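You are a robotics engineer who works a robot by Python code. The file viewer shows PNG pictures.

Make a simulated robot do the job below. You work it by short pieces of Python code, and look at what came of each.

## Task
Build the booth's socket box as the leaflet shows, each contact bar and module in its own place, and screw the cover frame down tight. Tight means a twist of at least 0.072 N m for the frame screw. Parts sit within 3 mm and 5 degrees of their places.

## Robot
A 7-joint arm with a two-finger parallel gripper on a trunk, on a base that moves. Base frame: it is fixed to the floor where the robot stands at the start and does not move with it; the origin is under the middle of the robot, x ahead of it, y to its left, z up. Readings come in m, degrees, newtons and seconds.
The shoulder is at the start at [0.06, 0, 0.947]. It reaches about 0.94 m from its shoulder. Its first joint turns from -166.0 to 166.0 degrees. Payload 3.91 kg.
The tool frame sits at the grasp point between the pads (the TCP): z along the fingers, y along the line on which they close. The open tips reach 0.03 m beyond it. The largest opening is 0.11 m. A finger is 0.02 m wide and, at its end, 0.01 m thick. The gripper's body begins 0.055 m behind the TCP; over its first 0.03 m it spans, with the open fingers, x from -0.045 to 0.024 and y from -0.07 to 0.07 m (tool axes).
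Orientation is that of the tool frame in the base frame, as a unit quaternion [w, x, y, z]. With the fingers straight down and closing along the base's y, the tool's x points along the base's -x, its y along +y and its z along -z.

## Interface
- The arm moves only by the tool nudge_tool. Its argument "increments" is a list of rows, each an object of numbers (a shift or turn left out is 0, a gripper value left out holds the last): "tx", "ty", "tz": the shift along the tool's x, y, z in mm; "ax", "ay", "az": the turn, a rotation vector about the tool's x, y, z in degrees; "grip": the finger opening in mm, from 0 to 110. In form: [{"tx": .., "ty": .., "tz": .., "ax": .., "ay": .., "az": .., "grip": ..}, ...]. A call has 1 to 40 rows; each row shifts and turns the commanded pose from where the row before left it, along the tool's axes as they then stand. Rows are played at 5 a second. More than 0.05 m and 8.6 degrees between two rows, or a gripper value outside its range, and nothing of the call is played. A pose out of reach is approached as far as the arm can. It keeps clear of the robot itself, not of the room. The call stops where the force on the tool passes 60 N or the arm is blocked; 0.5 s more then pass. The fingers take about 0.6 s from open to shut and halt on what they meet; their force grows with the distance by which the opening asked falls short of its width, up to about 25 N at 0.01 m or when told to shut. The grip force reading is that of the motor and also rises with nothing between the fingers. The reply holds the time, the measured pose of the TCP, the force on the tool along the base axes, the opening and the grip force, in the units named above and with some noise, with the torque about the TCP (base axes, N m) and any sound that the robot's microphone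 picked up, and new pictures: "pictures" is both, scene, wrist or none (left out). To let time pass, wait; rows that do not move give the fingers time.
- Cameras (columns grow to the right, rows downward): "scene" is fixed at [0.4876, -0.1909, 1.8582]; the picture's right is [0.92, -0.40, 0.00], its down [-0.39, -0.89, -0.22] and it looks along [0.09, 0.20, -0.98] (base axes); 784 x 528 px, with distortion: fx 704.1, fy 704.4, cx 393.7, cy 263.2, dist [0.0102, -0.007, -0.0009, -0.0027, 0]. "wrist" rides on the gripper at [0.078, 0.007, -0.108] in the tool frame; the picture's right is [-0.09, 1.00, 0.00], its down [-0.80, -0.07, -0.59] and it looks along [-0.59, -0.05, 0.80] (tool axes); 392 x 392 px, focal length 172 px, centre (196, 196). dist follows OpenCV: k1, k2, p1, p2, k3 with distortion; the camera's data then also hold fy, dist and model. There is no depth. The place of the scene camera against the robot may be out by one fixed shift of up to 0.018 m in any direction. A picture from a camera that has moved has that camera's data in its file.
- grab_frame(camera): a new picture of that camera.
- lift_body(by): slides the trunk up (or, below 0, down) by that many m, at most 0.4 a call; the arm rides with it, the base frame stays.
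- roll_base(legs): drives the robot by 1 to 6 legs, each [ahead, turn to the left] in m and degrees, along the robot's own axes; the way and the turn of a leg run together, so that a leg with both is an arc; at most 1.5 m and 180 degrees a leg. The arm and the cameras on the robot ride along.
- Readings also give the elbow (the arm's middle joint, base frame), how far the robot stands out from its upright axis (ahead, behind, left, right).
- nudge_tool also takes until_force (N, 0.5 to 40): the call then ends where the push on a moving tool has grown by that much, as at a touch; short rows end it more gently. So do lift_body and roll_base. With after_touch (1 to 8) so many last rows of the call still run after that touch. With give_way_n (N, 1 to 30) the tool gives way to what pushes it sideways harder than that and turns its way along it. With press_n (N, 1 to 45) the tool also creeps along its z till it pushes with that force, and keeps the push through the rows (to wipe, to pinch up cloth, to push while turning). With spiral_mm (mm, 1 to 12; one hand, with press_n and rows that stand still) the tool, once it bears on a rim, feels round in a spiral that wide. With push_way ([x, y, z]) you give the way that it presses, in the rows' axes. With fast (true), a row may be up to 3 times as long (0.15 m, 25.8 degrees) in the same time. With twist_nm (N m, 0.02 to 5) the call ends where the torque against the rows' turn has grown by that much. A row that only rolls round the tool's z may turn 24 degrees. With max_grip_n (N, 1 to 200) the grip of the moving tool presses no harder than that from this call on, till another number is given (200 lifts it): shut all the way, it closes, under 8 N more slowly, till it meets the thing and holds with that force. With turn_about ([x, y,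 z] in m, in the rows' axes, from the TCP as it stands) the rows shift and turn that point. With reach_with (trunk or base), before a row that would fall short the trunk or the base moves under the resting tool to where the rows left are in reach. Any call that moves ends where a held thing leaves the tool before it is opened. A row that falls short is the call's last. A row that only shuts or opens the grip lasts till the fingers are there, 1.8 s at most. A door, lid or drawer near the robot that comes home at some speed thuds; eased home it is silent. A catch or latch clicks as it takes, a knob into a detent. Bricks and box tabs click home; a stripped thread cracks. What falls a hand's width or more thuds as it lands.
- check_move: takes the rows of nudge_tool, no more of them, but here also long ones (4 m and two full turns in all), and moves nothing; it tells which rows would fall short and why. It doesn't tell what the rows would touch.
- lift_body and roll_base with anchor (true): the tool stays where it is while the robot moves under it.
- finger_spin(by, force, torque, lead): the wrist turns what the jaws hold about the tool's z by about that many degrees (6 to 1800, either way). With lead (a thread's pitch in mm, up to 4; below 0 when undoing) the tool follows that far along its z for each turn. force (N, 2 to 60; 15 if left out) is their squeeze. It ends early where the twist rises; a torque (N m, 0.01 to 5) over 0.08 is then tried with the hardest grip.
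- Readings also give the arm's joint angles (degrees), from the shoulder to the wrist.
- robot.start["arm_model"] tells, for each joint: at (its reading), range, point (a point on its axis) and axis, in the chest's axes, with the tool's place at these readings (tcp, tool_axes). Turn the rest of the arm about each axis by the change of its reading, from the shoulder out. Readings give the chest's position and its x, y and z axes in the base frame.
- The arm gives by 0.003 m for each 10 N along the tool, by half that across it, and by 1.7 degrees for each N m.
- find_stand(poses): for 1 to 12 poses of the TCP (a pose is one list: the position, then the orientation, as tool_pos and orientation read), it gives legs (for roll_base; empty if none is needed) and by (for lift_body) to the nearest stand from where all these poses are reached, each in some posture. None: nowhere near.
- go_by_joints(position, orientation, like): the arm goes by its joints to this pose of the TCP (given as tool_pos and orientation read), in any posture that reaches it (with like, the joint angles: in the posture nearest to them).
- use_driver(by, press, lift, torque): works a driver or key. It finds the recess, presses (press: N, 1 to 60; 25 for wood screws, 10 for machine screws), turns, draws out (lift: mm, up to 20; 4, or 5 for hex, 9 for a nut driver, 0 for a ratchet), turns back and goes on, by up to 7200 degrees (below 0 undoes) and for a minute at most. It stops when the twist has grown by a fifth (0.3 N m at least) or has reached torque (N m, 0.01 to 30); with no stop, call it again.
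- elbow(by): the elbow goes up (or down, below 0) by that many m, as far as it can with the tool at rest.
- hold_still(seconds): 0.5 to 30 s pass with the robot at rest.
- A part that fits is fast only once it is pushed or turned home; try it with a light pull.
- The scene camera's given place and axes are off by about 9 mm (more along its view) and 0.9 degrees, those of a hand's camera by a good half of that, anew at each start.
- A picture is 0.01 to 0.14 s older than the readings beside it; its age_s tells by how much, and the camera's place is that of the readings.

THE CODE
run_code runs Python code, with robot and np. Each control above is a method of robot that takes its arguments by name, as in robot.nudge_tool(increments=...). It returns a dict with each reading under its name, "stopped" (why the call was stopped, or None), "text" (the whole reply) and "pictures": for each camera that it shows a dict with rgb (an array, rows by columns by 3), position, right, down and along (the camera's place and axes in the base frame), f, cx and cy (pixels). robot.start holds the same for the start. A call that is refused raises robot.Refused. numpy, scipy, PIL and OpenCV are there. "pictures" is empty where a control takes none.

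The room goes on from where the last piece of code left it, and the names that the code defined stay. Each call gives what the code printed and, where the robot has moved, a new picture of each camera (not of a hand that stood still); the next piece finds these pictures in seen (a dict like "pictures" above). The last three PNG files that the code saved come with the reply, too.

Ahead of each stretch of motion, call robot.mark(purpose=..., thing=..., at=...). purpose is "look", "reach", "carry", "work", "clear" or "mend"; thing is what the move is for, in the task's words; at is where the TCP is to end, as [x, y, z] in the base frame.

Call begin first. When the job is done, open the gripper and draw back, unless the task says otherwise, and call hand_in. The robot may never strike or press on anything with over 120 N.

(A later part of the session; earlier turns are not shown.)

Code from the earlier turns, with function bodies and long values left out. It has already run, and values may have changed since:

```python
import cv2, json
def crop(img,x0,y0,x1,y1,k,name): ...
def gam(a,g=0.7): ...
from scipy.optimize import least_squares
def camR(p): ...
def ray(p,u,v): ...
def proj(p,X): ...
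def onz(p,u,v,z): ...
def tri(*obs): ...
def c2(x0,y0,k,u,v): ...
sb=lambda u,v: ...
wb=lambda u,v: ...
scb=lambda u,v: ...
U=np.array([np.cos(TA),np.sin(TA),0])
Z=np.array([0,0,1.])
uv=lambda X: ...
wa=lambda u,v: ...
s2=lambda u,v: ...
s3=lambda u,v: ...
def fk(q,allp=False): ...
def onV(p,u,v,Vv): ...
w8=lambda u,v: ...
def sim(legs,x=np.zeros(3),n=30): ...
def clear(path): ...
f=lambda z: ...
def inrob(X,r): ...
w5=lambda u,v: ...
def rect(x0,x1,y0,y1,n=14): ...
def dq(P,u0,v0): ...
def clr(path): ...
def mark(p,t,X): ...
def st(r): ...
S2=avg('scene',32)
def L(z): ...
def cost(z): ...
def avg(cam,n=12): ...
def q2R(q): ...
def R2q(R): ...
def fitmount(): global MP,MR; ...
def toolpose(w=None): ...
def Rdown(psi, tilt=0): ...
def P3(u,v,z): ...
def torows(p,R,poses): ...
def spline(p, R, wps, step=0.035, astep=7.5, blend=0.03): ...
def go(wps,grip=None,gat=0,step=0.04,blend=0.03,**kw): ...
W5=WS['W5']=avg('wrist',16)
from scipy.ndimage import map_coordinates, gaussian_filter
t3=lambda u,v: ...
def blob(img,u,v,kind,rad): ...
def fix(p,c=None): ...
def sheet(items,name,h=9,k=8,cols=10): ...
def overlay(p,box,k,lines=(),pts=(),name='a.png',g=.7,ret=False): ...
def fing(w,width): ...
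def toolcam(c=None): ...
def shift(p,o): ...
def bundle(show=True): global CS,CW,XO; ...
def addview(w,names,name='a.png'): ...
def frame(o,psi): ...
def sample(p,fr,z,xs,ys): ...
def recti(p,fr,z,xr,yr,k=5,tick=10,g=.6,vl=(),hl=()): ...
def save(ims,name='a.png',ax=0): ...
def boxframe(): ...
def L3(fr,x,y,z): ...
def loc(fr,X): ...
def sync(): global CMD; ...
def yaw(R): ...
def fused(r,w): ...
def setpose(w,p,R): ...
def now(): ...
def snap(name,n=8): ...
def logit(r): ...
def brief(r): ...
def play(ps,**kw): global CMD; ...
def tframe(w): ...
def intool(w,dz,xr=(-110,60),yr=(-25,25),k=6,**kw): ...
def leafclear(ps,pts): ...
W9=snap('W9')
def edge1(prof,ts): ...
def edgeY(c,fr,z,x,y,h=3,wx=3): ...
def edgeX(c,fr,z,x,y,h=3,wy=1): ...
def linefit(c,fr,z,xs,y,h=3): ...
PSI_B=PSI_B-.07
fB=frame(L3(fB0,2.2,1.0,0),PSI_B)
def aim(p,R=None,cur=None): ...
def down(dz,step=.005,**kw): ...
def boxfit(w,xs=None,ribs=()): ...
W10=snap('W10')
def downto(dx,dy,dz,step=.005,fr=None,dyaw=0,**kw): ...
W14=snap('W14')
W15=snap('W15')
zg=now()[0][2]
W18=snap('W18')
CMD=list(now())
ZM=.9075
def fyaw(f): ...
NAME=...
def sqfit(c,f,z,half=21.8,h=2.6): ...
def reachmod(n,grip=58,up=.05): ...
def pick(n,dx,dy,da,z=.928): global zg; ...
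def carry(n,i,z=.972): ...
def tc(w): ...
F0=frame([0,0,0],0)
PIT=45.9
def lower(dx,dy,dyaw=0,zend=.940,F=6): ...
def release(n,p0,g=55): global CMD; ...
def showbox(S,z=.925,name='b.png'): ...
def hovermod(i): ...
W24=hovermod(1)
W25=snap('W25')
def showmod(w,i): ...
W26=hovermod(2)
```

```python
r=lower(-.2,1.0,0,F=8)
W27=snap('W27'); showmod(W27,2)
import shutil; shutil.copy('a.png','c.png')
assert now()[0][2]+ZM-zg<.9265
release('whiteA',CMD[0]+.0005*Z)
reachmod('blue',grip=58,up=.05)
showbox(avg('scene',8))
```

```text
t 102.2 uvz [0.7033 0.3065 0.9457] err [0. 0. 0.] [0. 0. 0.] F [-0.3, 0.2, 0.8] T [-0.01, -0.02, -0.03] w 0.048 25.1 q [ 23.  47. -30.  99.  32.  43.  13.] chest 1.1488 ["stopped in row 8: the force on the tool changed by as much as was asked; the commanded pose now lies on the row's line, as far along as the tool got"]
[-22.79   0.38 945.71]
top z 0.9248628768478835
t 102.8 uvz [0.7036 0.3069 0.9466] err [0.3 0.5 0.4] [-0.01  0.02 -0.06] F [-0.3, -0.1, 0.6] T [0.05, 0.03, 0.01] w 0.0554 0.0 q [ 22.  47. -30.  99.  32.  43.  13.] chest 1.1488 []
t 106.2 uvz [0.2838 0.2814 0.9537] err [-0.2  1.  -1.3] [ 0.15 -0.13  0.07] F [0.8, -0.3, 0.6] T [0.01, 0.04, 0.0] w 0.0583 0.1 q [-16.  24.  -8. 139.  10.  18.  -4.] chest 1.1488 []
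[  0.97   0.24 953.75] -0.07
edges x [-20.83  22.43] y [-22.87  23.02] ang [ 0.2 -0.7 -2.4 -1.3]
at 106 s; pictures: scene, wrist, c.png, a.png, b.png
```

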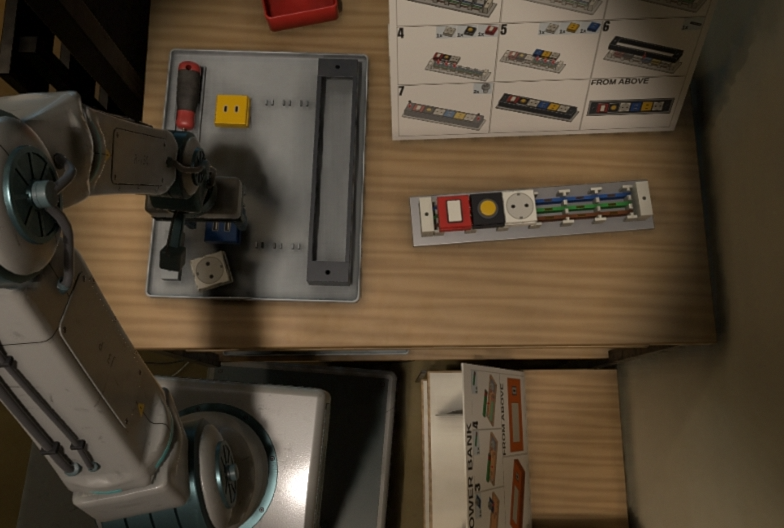

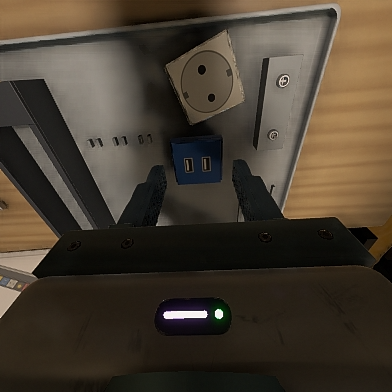

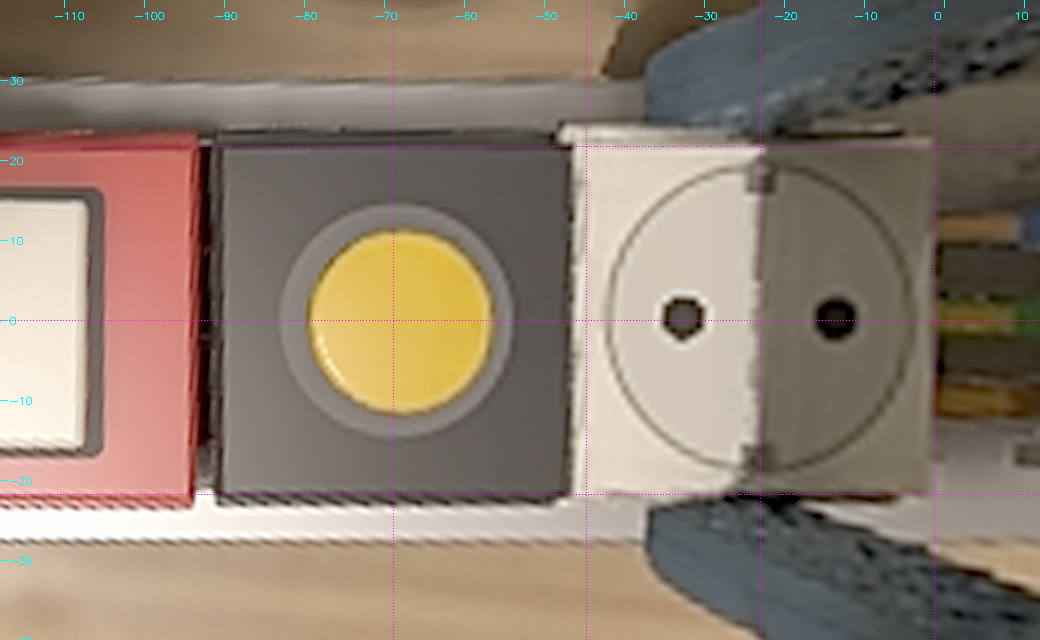

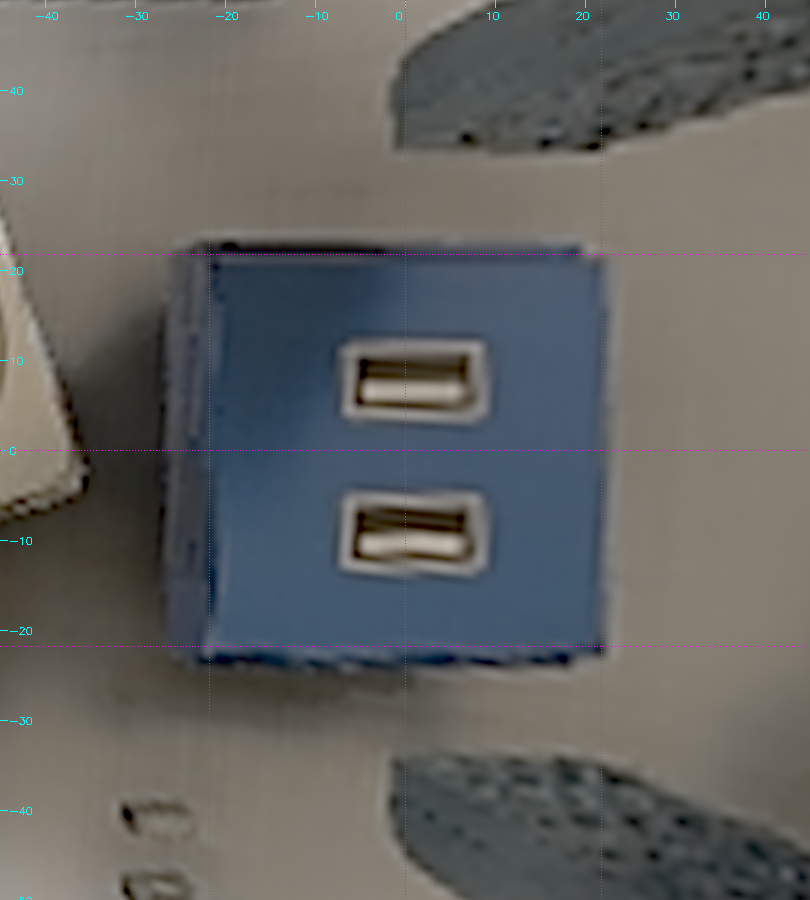

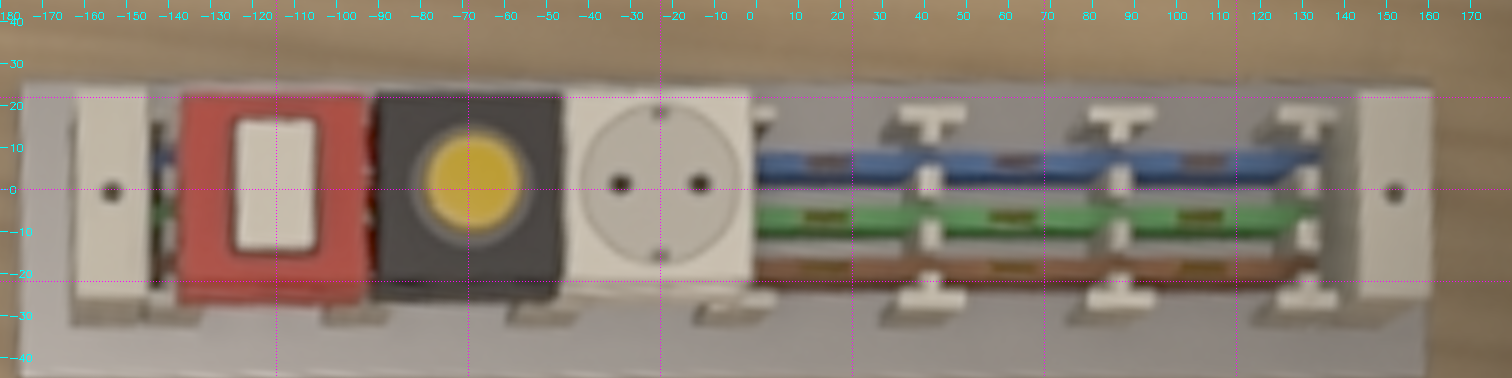

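```python
LO=P3(.5233,.4191,.8866); LX=U.copy(); LX=(P3(.9416,.4277,.8866)-LO); LX/=np.linalg.norm(LX); LY=.53*np.cross(Z,LX)+.848*Z
def leaf(w,xr,yr,k):
    X,Y=np.meshgrid(np.arange(*xr,1/k),np.arange(yr[1],yr[0],-1/k)); P=LO+X[...,None]*LX/1000+Y[...,None]*LY/1000
    q=proj(fix(w),P.reshape(-1,3)).reshape(*X.shape,2).astype(np.float32)
    a=cv2.remap(np.asarray(w['rgb'],np.float32),q[...,0],q[...,1],cv2.INTER_LANCZOS4); return gam(a/np.percentile(a,95)*230,.7).astype(np.uint8)
save([np.concatenate([leaf(w,(140,280),(15,75),5) for w in ws],1) for ws in ((W9,W14),(W26,W5),(S2,W10))])
save([leaf(w,(275,415),(20,65),10) for w in (W5,S2)],'b.png')
```

```text
at 106 s; pictures: a.png, b.png
```

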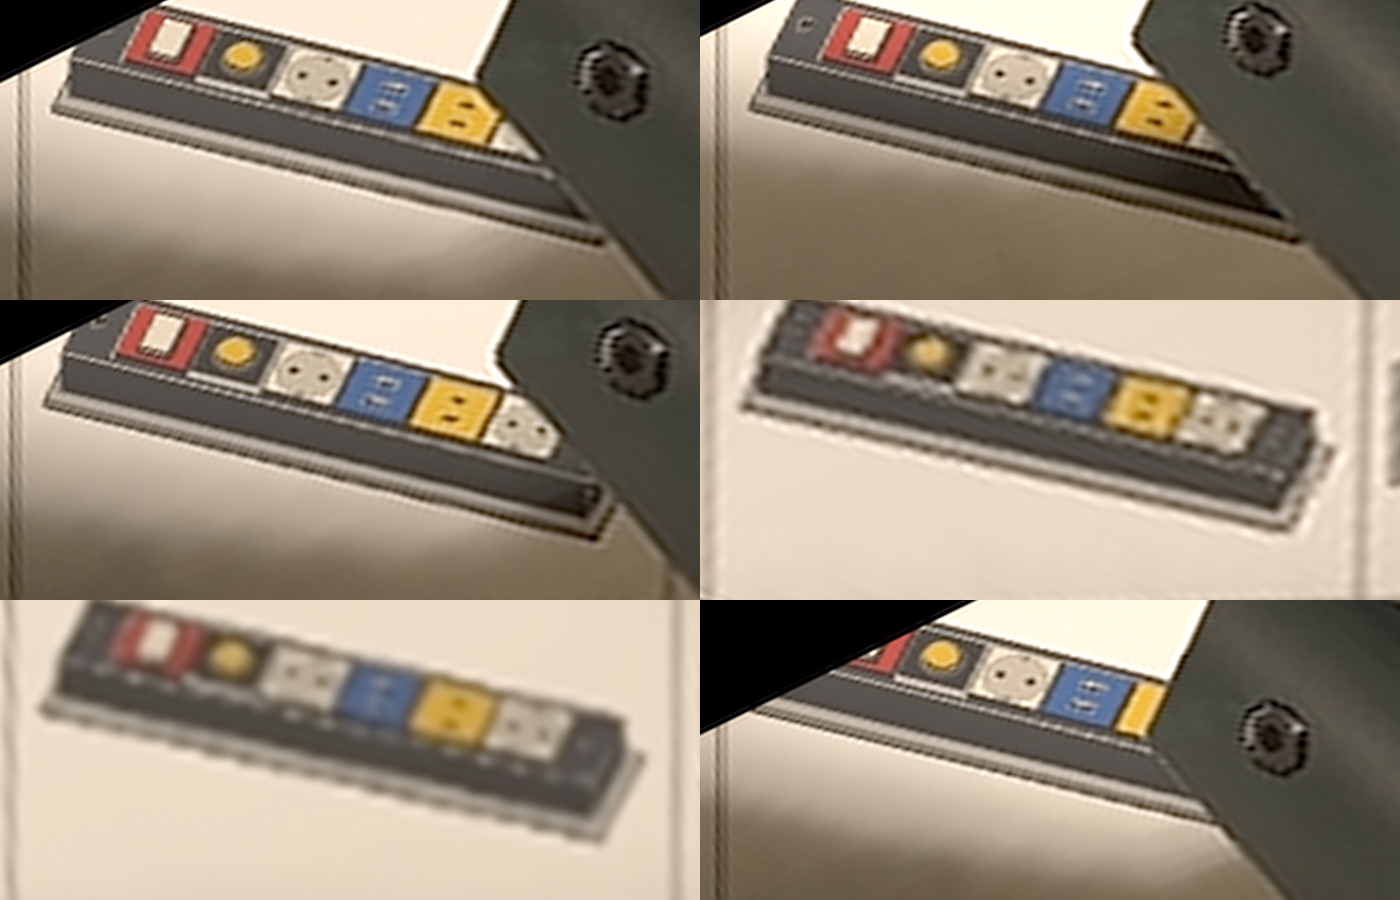

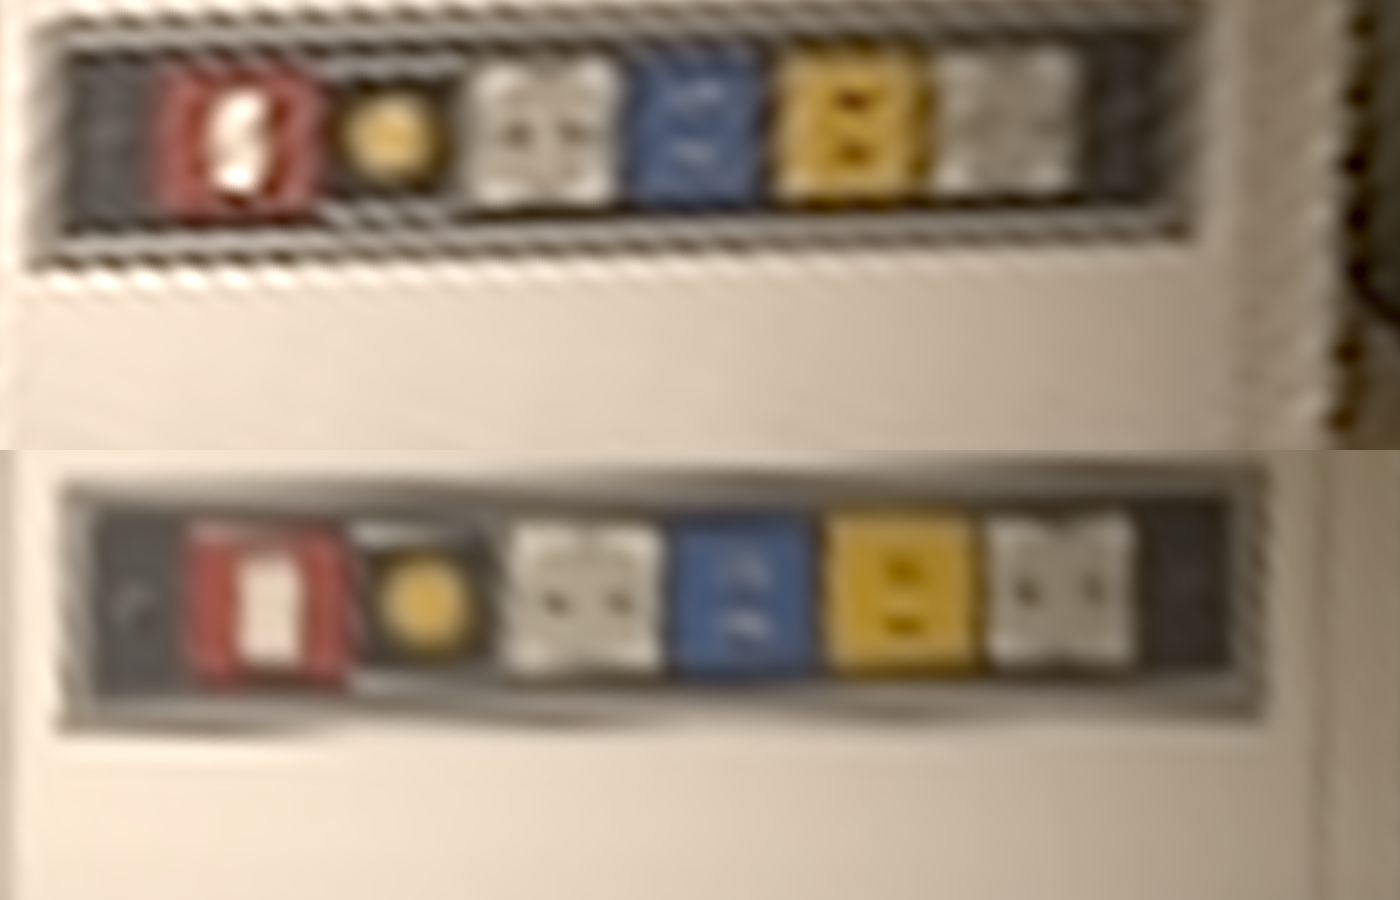

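```python
def stack(ws,xr,yr,k=12,sig=.17):
    X,Y=np.meshgrid(np.arange(*xr,1/k),np.arange(yr[1],yr[0],-1/k)); ref=None; acc=np.zeros(X.shape+(3,)); wt=np.zeros(X.shape); ims=[]
    for w in ws:
        c=fix(w)
        def get(a):
            x=X+a[0]+a[2]*(X-X.mean())+a[3]*(Y-Y.mean()); y=Y+a[1]+a[4]*(X-X.mean())+a[5]*(Y-Y.mean())
            q=proj(c,(LO+x[...,None]*LX/1000+y[...,None]*LY/1000).reshape(-1,3)); 
            return np.stack([map_coordinates(c['rgb'][...,j],[q[:,1],q[:,0]],order=1).reshape(X.shape) for j in range(3)],-1),q.reshape(*X.shape,2)
        nm=lambda im:gaussian_filter(im/im.mean(),(5,5,0))[::4,::4]
        a=np.zeros(6)
        if ref is None: ref=nm(get(a)[0])
        else:
            best=min(((np.abs(nm(get([dx,dy,0,0,0,0])[0])-ref).mean(),dx,dy) for dx in (-3,-1.5,0,1.5,3) for dy in (-3,-1.5,0,1.5,3)))
            o=least_squares(lambda a:(nm(get(a)[0])-ref).ravel(),[best[1],best[2],0,0,0,0],diff_step=None,x_scale=[1,1,.1,.1,.1,.1],loss='cauchy',f_scale=.1,max_nfev=15); a=o.x; e=np.abs(o.fun).mean(); print(np.round(a,2),round(e,3))
            if e>.09: continue
        im,q=get(a); im=im/im.mean(); d=np.linalg.norm(q-np.round(q),axis=2); g=np.exp(-d**2/2/.25**2)+1e-4
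        acc+=im*g[...,None]; wt+=g; ims.append(im)
    f=lambda im:gam(im*90,.8).astype(np.uint8)
    return np.concatenate([f(gaussian_filter(acc,(1.5,1.5,0))/gaussian_filter(wt,1.5)[...,None]),f(np.mean(ims,0))],1)
a=stack([W26,W9,W10,W14,W18,W15,W27],(202,230),(44,66))
crop(a,0,0,a.shape[1],a.shape[0],2,'a.png')
```

```text
[ 1.69 -1.    0.   -0.01  0.    0.  ] 0.037
[ 1.25 -0.89 -0.    0.   -0.    0.01] 0.044
[ 1.17 -0.57 -0.01 -0.02 -0.   -0.03] 0.149
[ 0.55 -0.29 -0.   -0.01 -0.    0.  ] 0.038
[-3.41 -0.16 -0.31  0.08  0.07 -0.01] 0.199
[ 0.85 -0.63  0.    0.   -0.    0.01] 0.041
at 106 s; pictures: a.png
```

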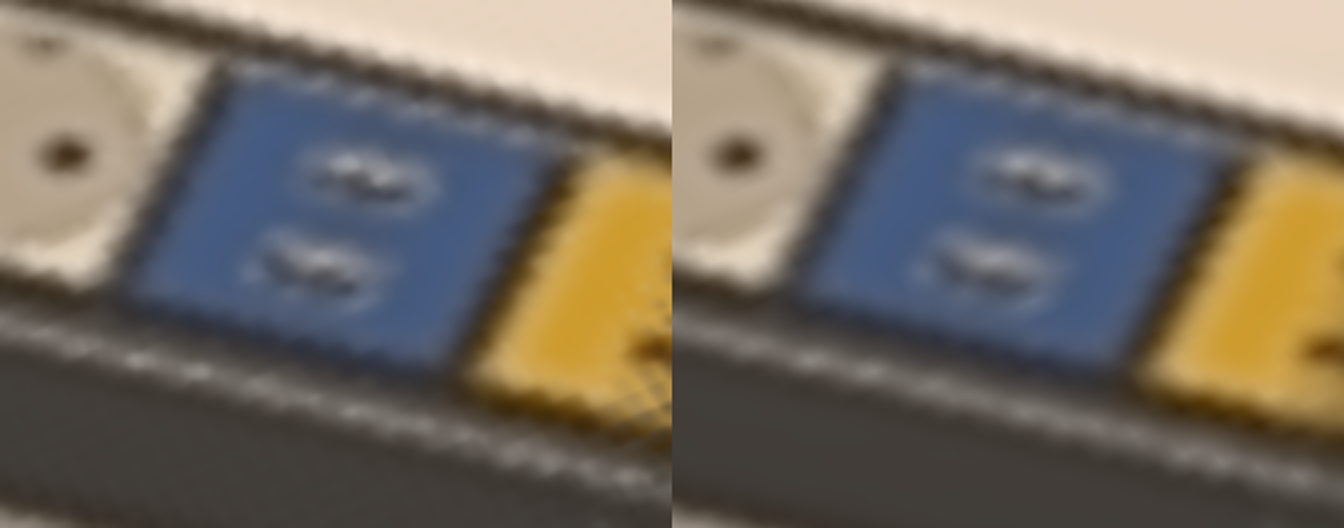

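```python
RB2=Rdown(PSI_B+180); x=.5*PIT
ps=spline(*CMD,[(CMD[0]+.035*Z,CMD[1]),(L3(fB,x,0,.995),RB2),(L3(fB,x,0,.94),RB2)],step=.04,blend=.02)
t=robot.check_move(increments=torows(*CMD,ps))['text']; print(t); assert t.startswith('every')
pick('blue',.9,-.8,-.3,z=.928)
mark('carry',NAME['blue'],L3(fB,x,0,.945))
r=go([(CMD[0]+.062*Z,CMD[1]),(L3(fB,x,0,.995),RB2),(L3(fB,x,0,.975),RB2)],blend=.02)
W28=w=snap('W28'); boxfit(w,xs=np.arange(10,120,6.),ribs=(91.8,)); sqfit(tc(w),F0,ZM-zg)
save([recti(tc(w),F0,ZM-zg,(-40,40),(-35,35),k=7,hl=(-21.8,0,21.8),vl=(-21.8,0,21.8),g=.5),recti(fix(w),fB,.911,(20,150),(-35,35),k=7,hl=(-24.1,0,24.1),vl=[PIT*a+d for a in (1,2) for d in (-8,8)],g=.7)],ax=1)
```

```text
every row is in reach
t 108.3 uvz [0.2846 0.2824 0.9285] err [-0.5  2.1 -0.8] [ 0.23 -0.28 -0.17] F [0.5, -0.1, 0.1] T [0.0, 0.01, -0.04] w 0.0481 24.8 q [-13.  28.  -6. 138.  11.  14.  -6.] chest 1.1488 ['mean force: [0.17, -0.21, 0.02]']
[  2.03  -0.54 928.5 ]
t 112.4 uvz [0.748  0.3098 0.9747] err [-0.9  0.2 -0.3] [ 0.25 -0.1  -0.18] F [-0.8, -0.7, -1.2] T [0.02, 0.01, 0.0] w 0.0481 25.0 q [  54.   44.   11.   90.  -10.   46. -138.] chest 1.1491 []
box dy 0.46 dyaw -0.06 width 74.01 0.11487765968159636 0.14649865126319384 dx [1.92] tool [ 22.1    0.24 974.71] 180.18
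edges x [-23.33  21.  ] y [-23.26  22.05] ang [ 3.7  0.3 -2.4  1.1]
at 112 s; pictures: scene, wrist, a.png
```

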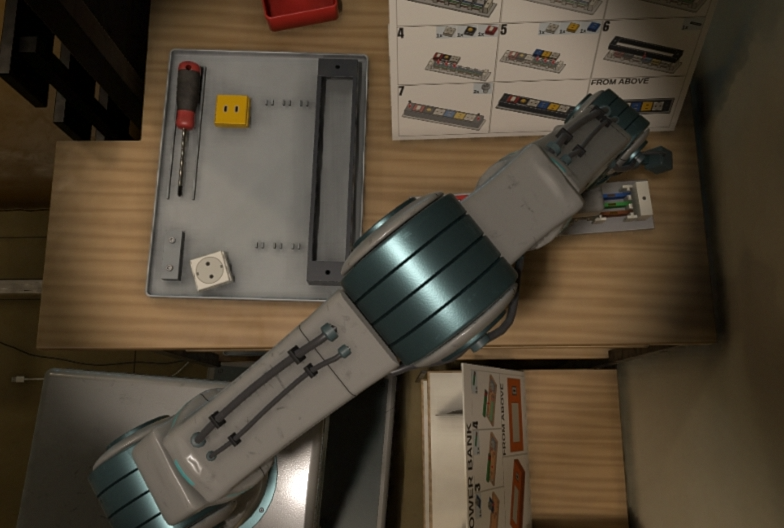

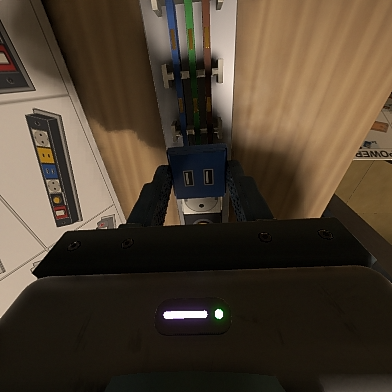

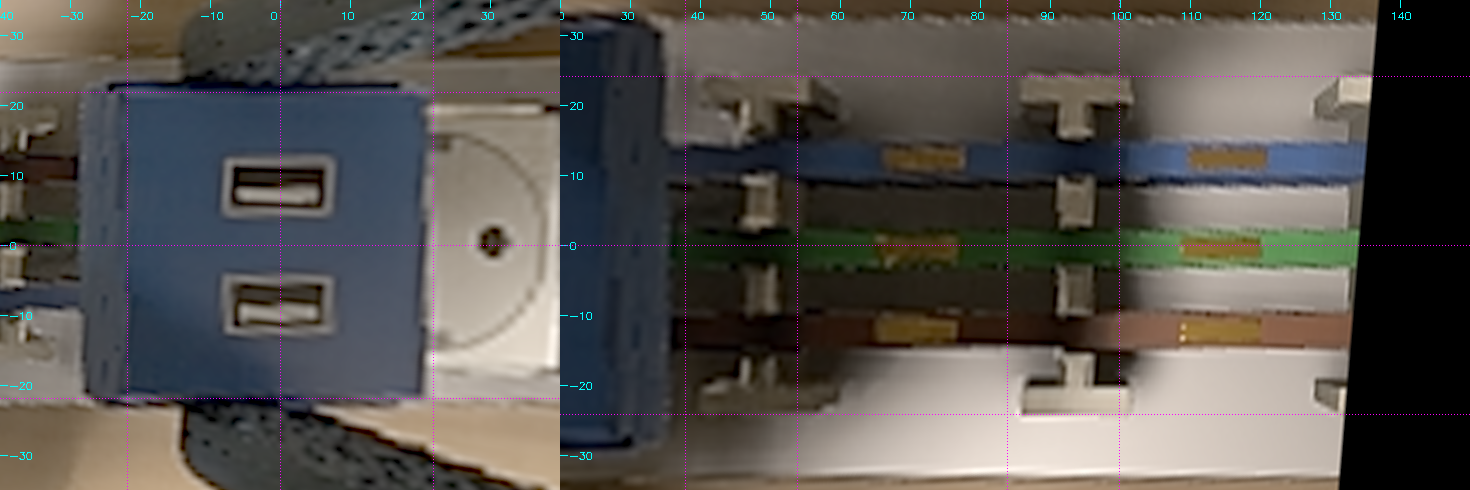

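```python
c=fix(W28)
save([recti(c,fB,.925,(-60,10),(-35,35),k=8,hl=(-21.8,0,21.8),vl=(-32.6,-23.1),g=.6),recti(c,fB,.902,(35,135),(-35,35),k=8,hl=(-13,0,13),vl=(68.85,114.75),g=.45)],ax=1)
save([recti(c,fB,.911,(30,110),(-35,35),k=10,hl=(-24.1,24.1),vl=(45.9,91.8),g=.35)],'b.png')
print(now()[1][:,2]@np.array([fB[1],fB[2]]).T, loc(fB,c['position']))
for w in (W26,W27,W24): print(toolpose(w)[1][:,2]@np.array([fB[1],fB[2]]).T, loc(fB,fix(w)['position']))
S28=avg('scene',8); crop(gam(S28['rgb']),540,120,690,250,6,'c.png')
```

```text
[-0.0018  0.0044] [  96.06   -4.68 1080.1 ]
[-0.0028 -0.0028] [ -96.65    4.16 1081.46]
[-0.002 -0.003] [ -96.34    5.35 1051.39]
[ 0.003  -0.0008] [-145.09    5.16 1086.98]
at 112 s; pictures: a.png, b.png, c.png
```

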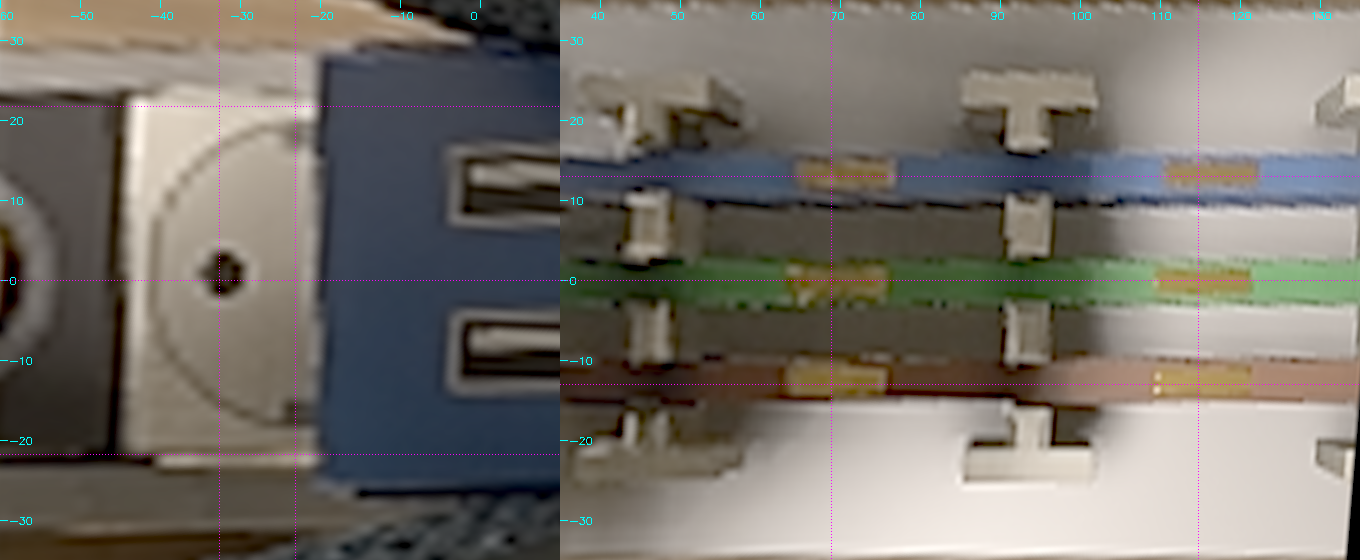

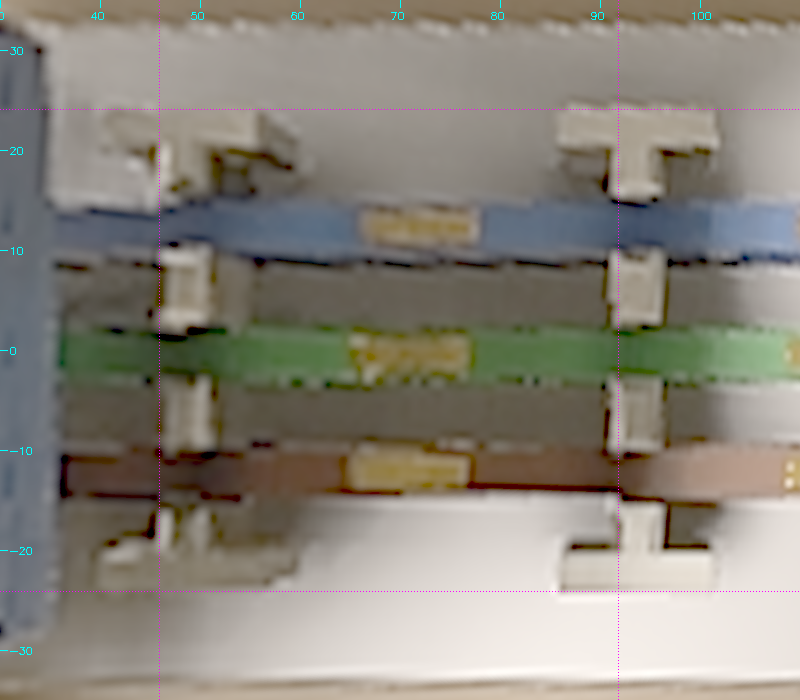

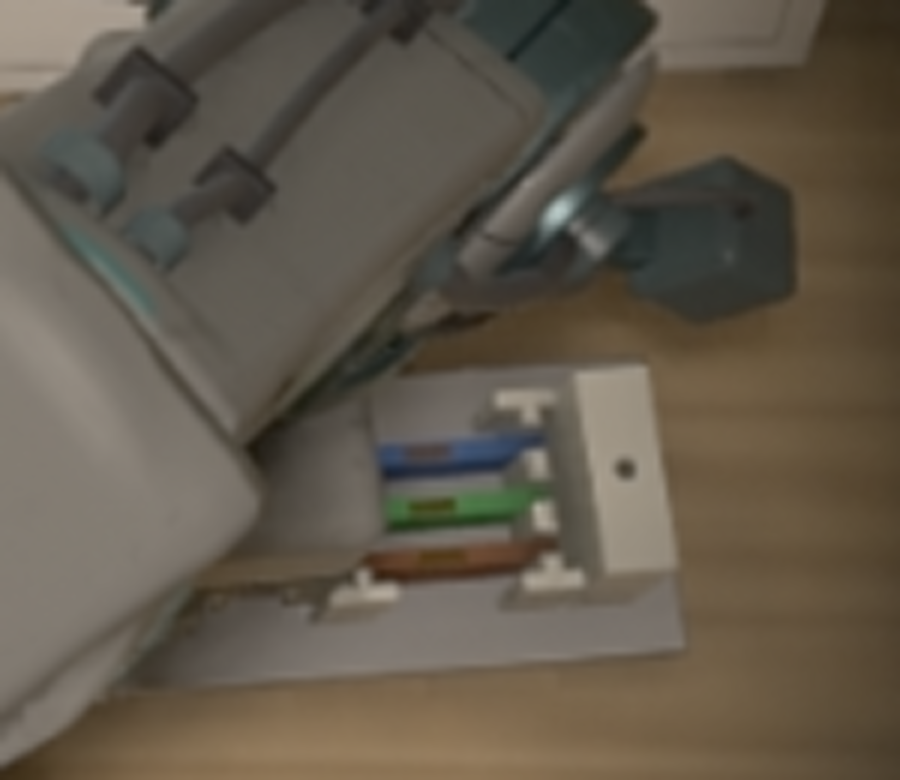

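```python
r=lower(1.4,0,-.2,F=8)
W29=snap('W29'); x=.5*PIT
save([recti(fix(W29),fB,.926,(x-50,x+80),(-40,40),k=8,hl=(-21.8,0,21.8),vl=(x-21.8,x,x+21.8),g=.5)],'c.png'); print('top',now()[0][2]+ZM-zg)
assert now()[0][2]+ZM-zg<.9265
release('blue',CMD[0]+.0005*Z)
reachmod('yellow',grip=58,up=.05)
showbox(avg('scene',8),.927)
```

```text
t 114.5 uvz [0.75   0.3102 0.9456] err [0. 0. 0.] [0. 0. 0.] F [-0.2, 0.2, 0.8] T [-0.07, 0.02, 0.02] w 0.0481 25.2 q [  53.   47.    9.   90.   -9.   44. -139.] chest 1.1478 ["stopped in row 7: the force on the tool changed by as much as was asked; the commanded pose now lies on the row's line, as far along as the tool got"]
[ 24.06   0.51 945.64]
top 0.9246427208797998
t 115.2 uvz [0.7491 0.3109 0.9456] err [-0.9  0.7 -0.6] [-0.11 -0.    0.02] F [-0.9, 0.0, 0.2] T [0.01, 0.0, -0.04] w 0.0549 0.0 q [  53.   47.    9.   90.   -9.   44. -138.] chest 1.1478 []
t 119.0 uvz [0.2893 0.4544 0.9558] err [ 0.4 -1.8  0.8] [-0.06 -0.06 -0.33] F [-0.8, -0.3, 0.5] T [0.0, -0.01, 0.01] w 0.0585 0.1 q [-15.  39. -12. 106.  12.  37.  -8.] chest 1.1483 []
[ -1.75  -0.4  955.79] 0.33
edges x [-19.89  23.53] y [-22.91  22.5 ] ang [-4.7  0.4  1.2  0.6]
at 119 s; pictures: scene, wrist, c.png, a.png, b.png
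```

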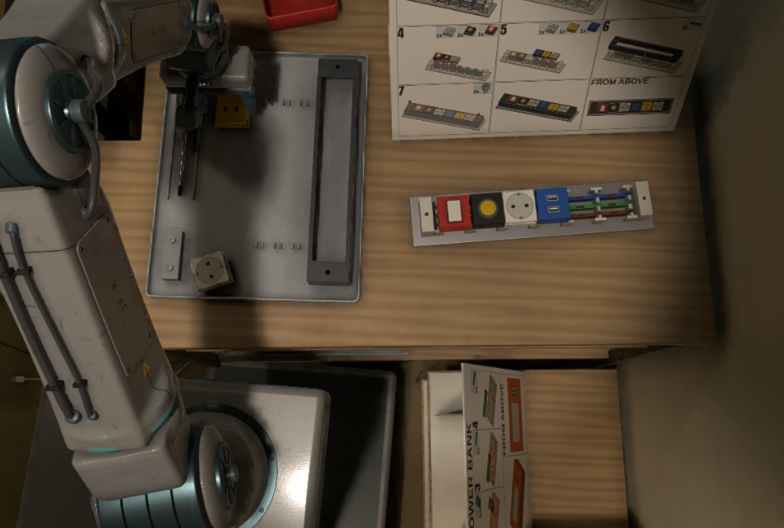

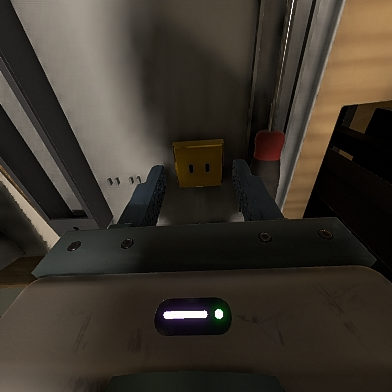

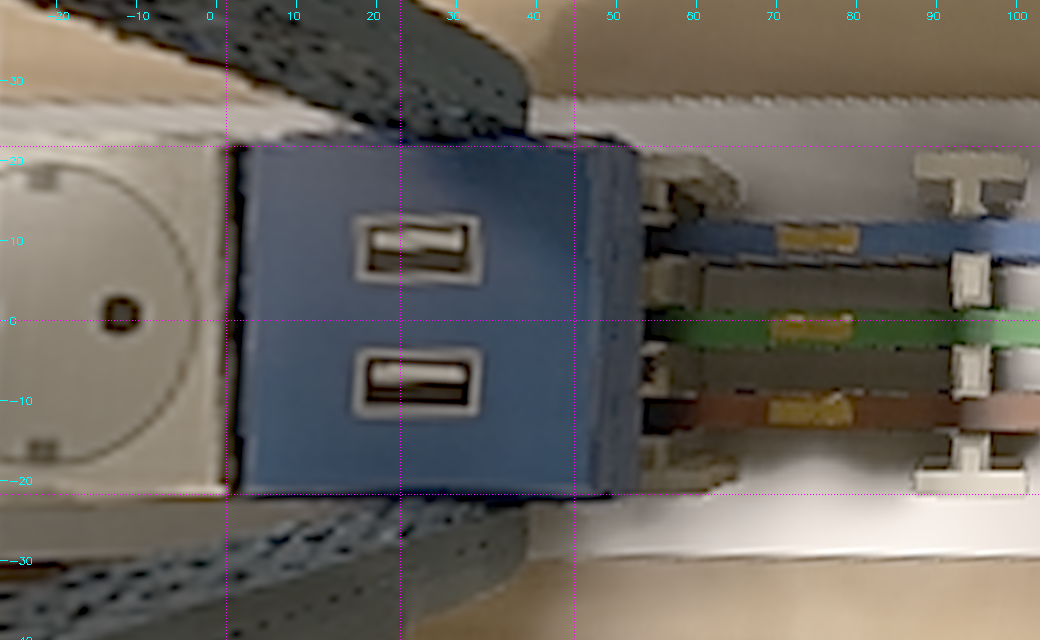

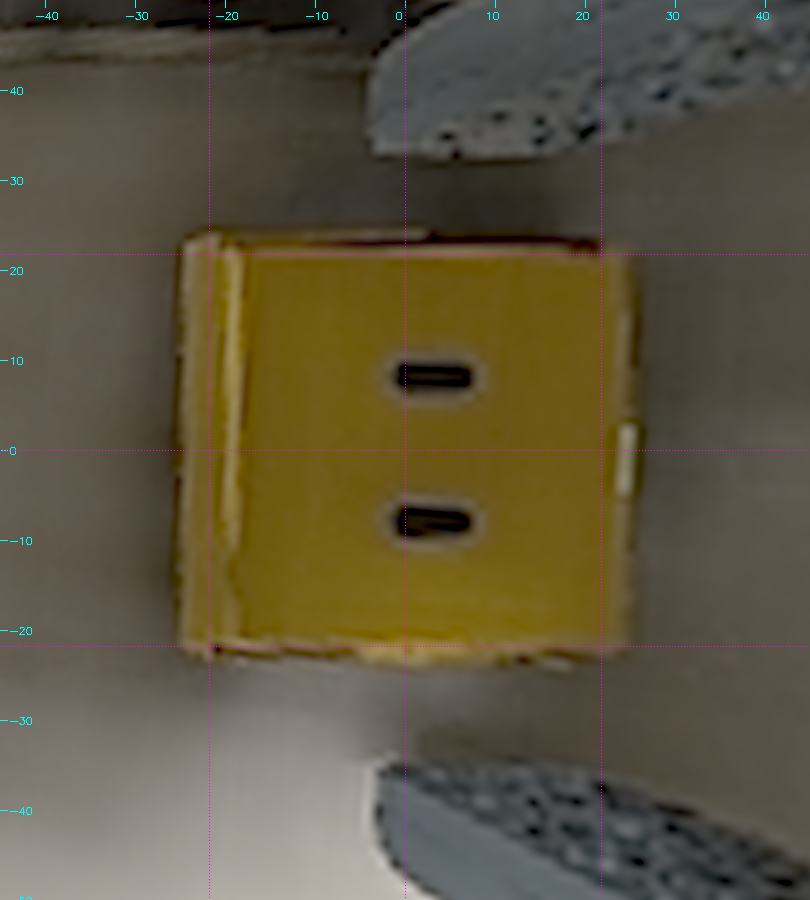

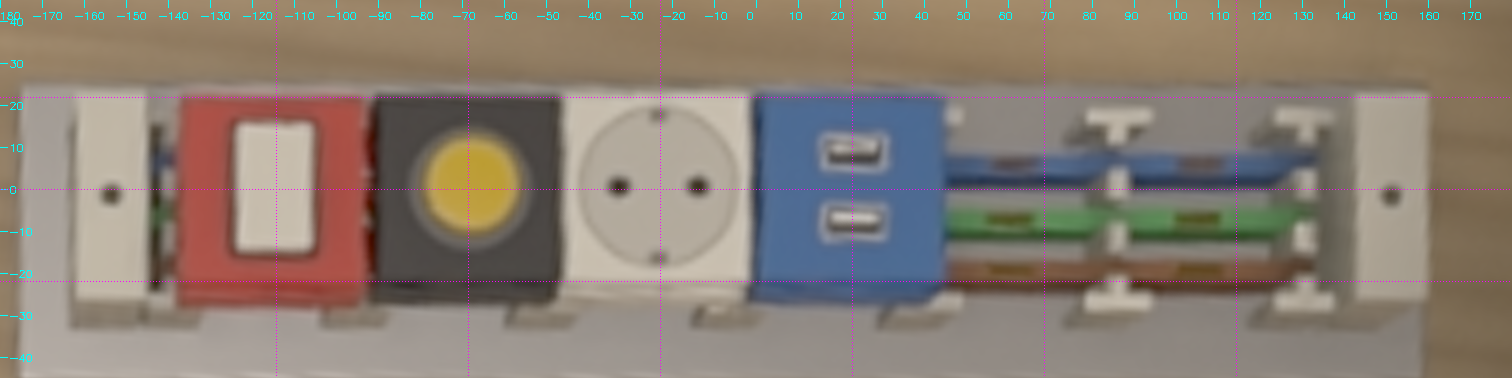

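```python
pick('yellow',2.6,.2,-.3,z=.9283)
carry('yellow',4,.975)
W30=hovermod(4)
```

```text
t 121.1 uvz [0.289  0.4583 0.9266] err [ 0.6 -2.2 -0.9] [ 0.17 -0.11 -0.38] F [-0.3, -0.1, -0.2] T [-0.02, -0.03, -0.04] w 0.0486 25.4 q [-15.  43. -11. 105.  13.  34.  -7.] chest 1.1483 ['mean force: [0.09, -0.09, 0.31]']
[  2.12  -0.07 926.62]
t 125.0 uvz [0.7949 0.3129 0.975 ] err [ 0.3 -0.3  0. ] [-0.02 -0.4  -0.27] F [0.3, 0.1, 0.3] T [0.02, 0.03, 0.0] w 0.0486 25.1 q [ 30.  53. -33.  80.  31.  56.  11.] chest 1.1473 []
box dy -0.39 dyaw -0.75 width 72.20 0.3514546461510193 0.028053958429339332 dx [] tool [ 69.1   -0.35 975.03] 0.27
edges x [-22.71  21.96] y [-21.96  23.26] ang [-0.4 -0.6 -3.3 -0.7]
at 125 s; pictures: scene, wrist, a.png, b.png
```

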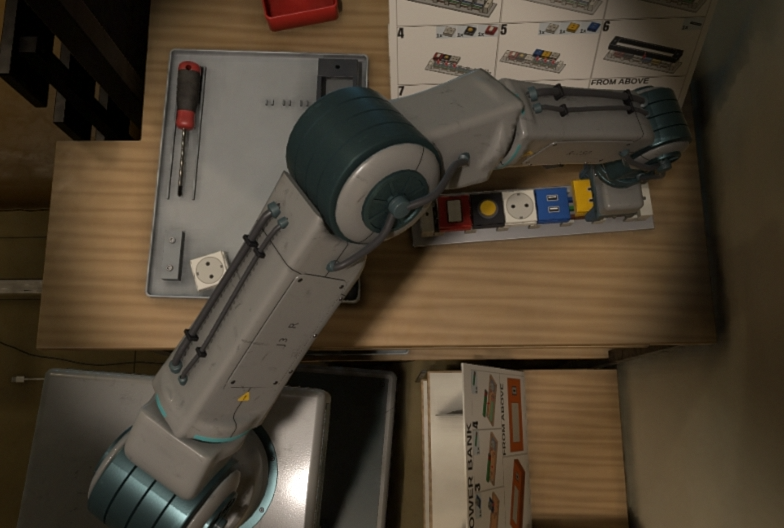

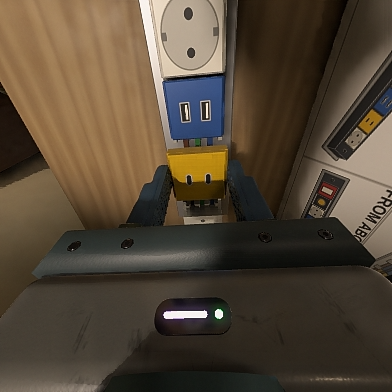

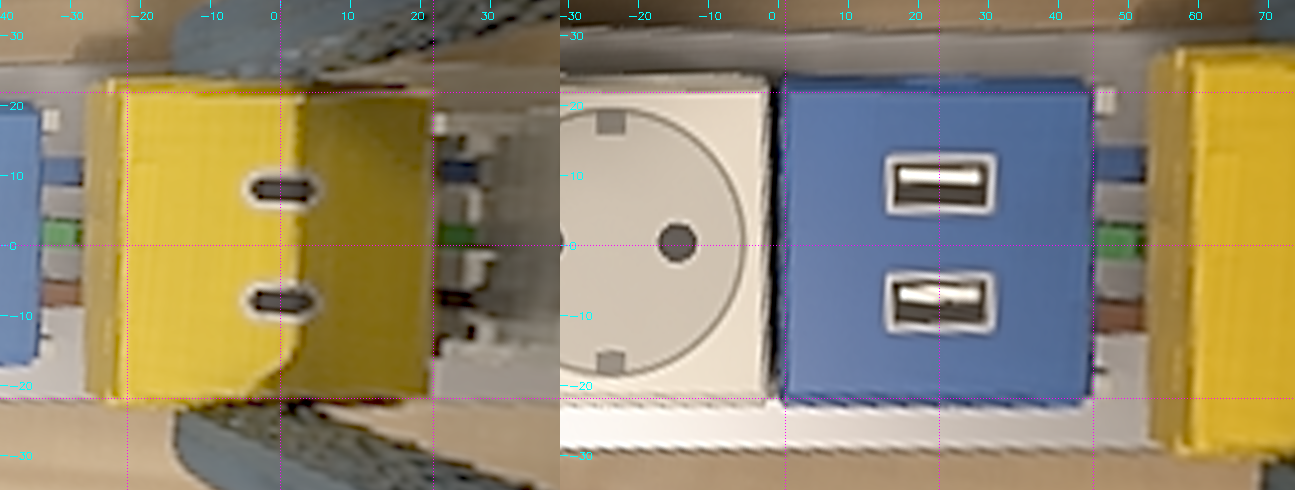

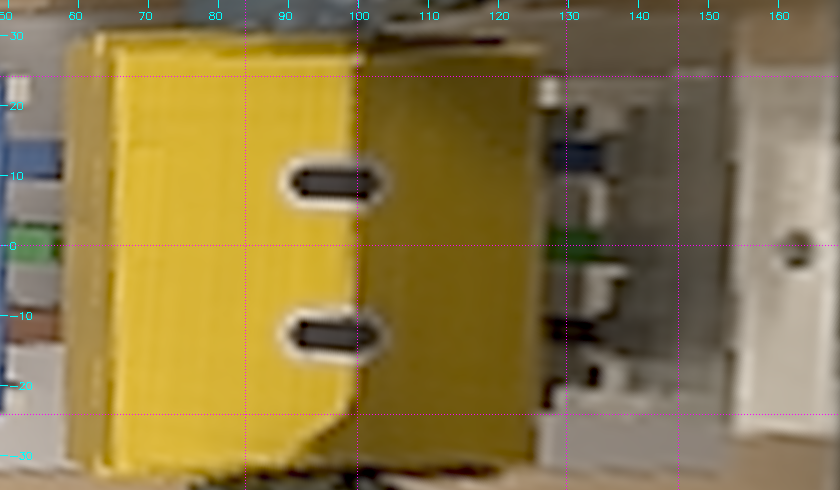

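```python
r=lower(-.7,.2,-.1,F=8)
W31=snap('W31'); showmod(W31,4); shutil.copy('a.png','c.png')
assert now()[0][2]+ZM-zg<.9275
release('yellow',CMD[0]+.0005*Z)
reachmod('whiteB',grip=55,up=.05)
showbox(avg('scene',8),.927)
```

```text
t 127.5 uvz [0.7953 0.313  0.9444] err [0. 0. 0.] [0. 0. 0.] F [0.2, -0.4, 2.4] T [-0.02, 0.09, 0.0] w 0.0486 24.9 q [ 30.  56. -31.  80.  32.  53.  11.] chest 1.1473 ["stopped in row 8: the force on the tool changed by as much as was asked; the commanded pose now lies on the row's line, as far along as the tool got"]
[ 69.43  -0.27 944.42]
top z 0.9252978823243041
t 128.1 uvz [0.7953 0.3131 0.9445] err [ 0.1  0.2 -0.4] [ 0.04  0.05 -0.01] F [-0.7, -0.3, -0.1] T [-0.01, -0.02, 0.01] w 0.0556 0.1 q [ 30.  56. -31.  80.  32.  53.  11.] chest 1.1473 []
t 131.7 uvz [0.317  0.2295 0.9916] err [45.5 12.6 36.6] [-0.17  0.17  9.65] F [0.9, 0.6, 0.9] T [0.02, 0.0, 0.01] w 0.0556 0.2 q [-10.  13.  -9. 147.   6.  21. -17.] chest 1.1473 ['out of reach, approached as far as the arm can: row 16 (row 16: joint 4 at its end (1 is at the shoulder); short by 0.036 m and 7.0 degrees)']
[ -2.29 -47.13 991.62] -9.65
edges x [-21.79  21.87] y [-21.73  22.51] ang [-0.2 -2.3 -2.9  2.2]
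at 132 s; pictures: scene, wrist, c.png, a.png, b.png
```

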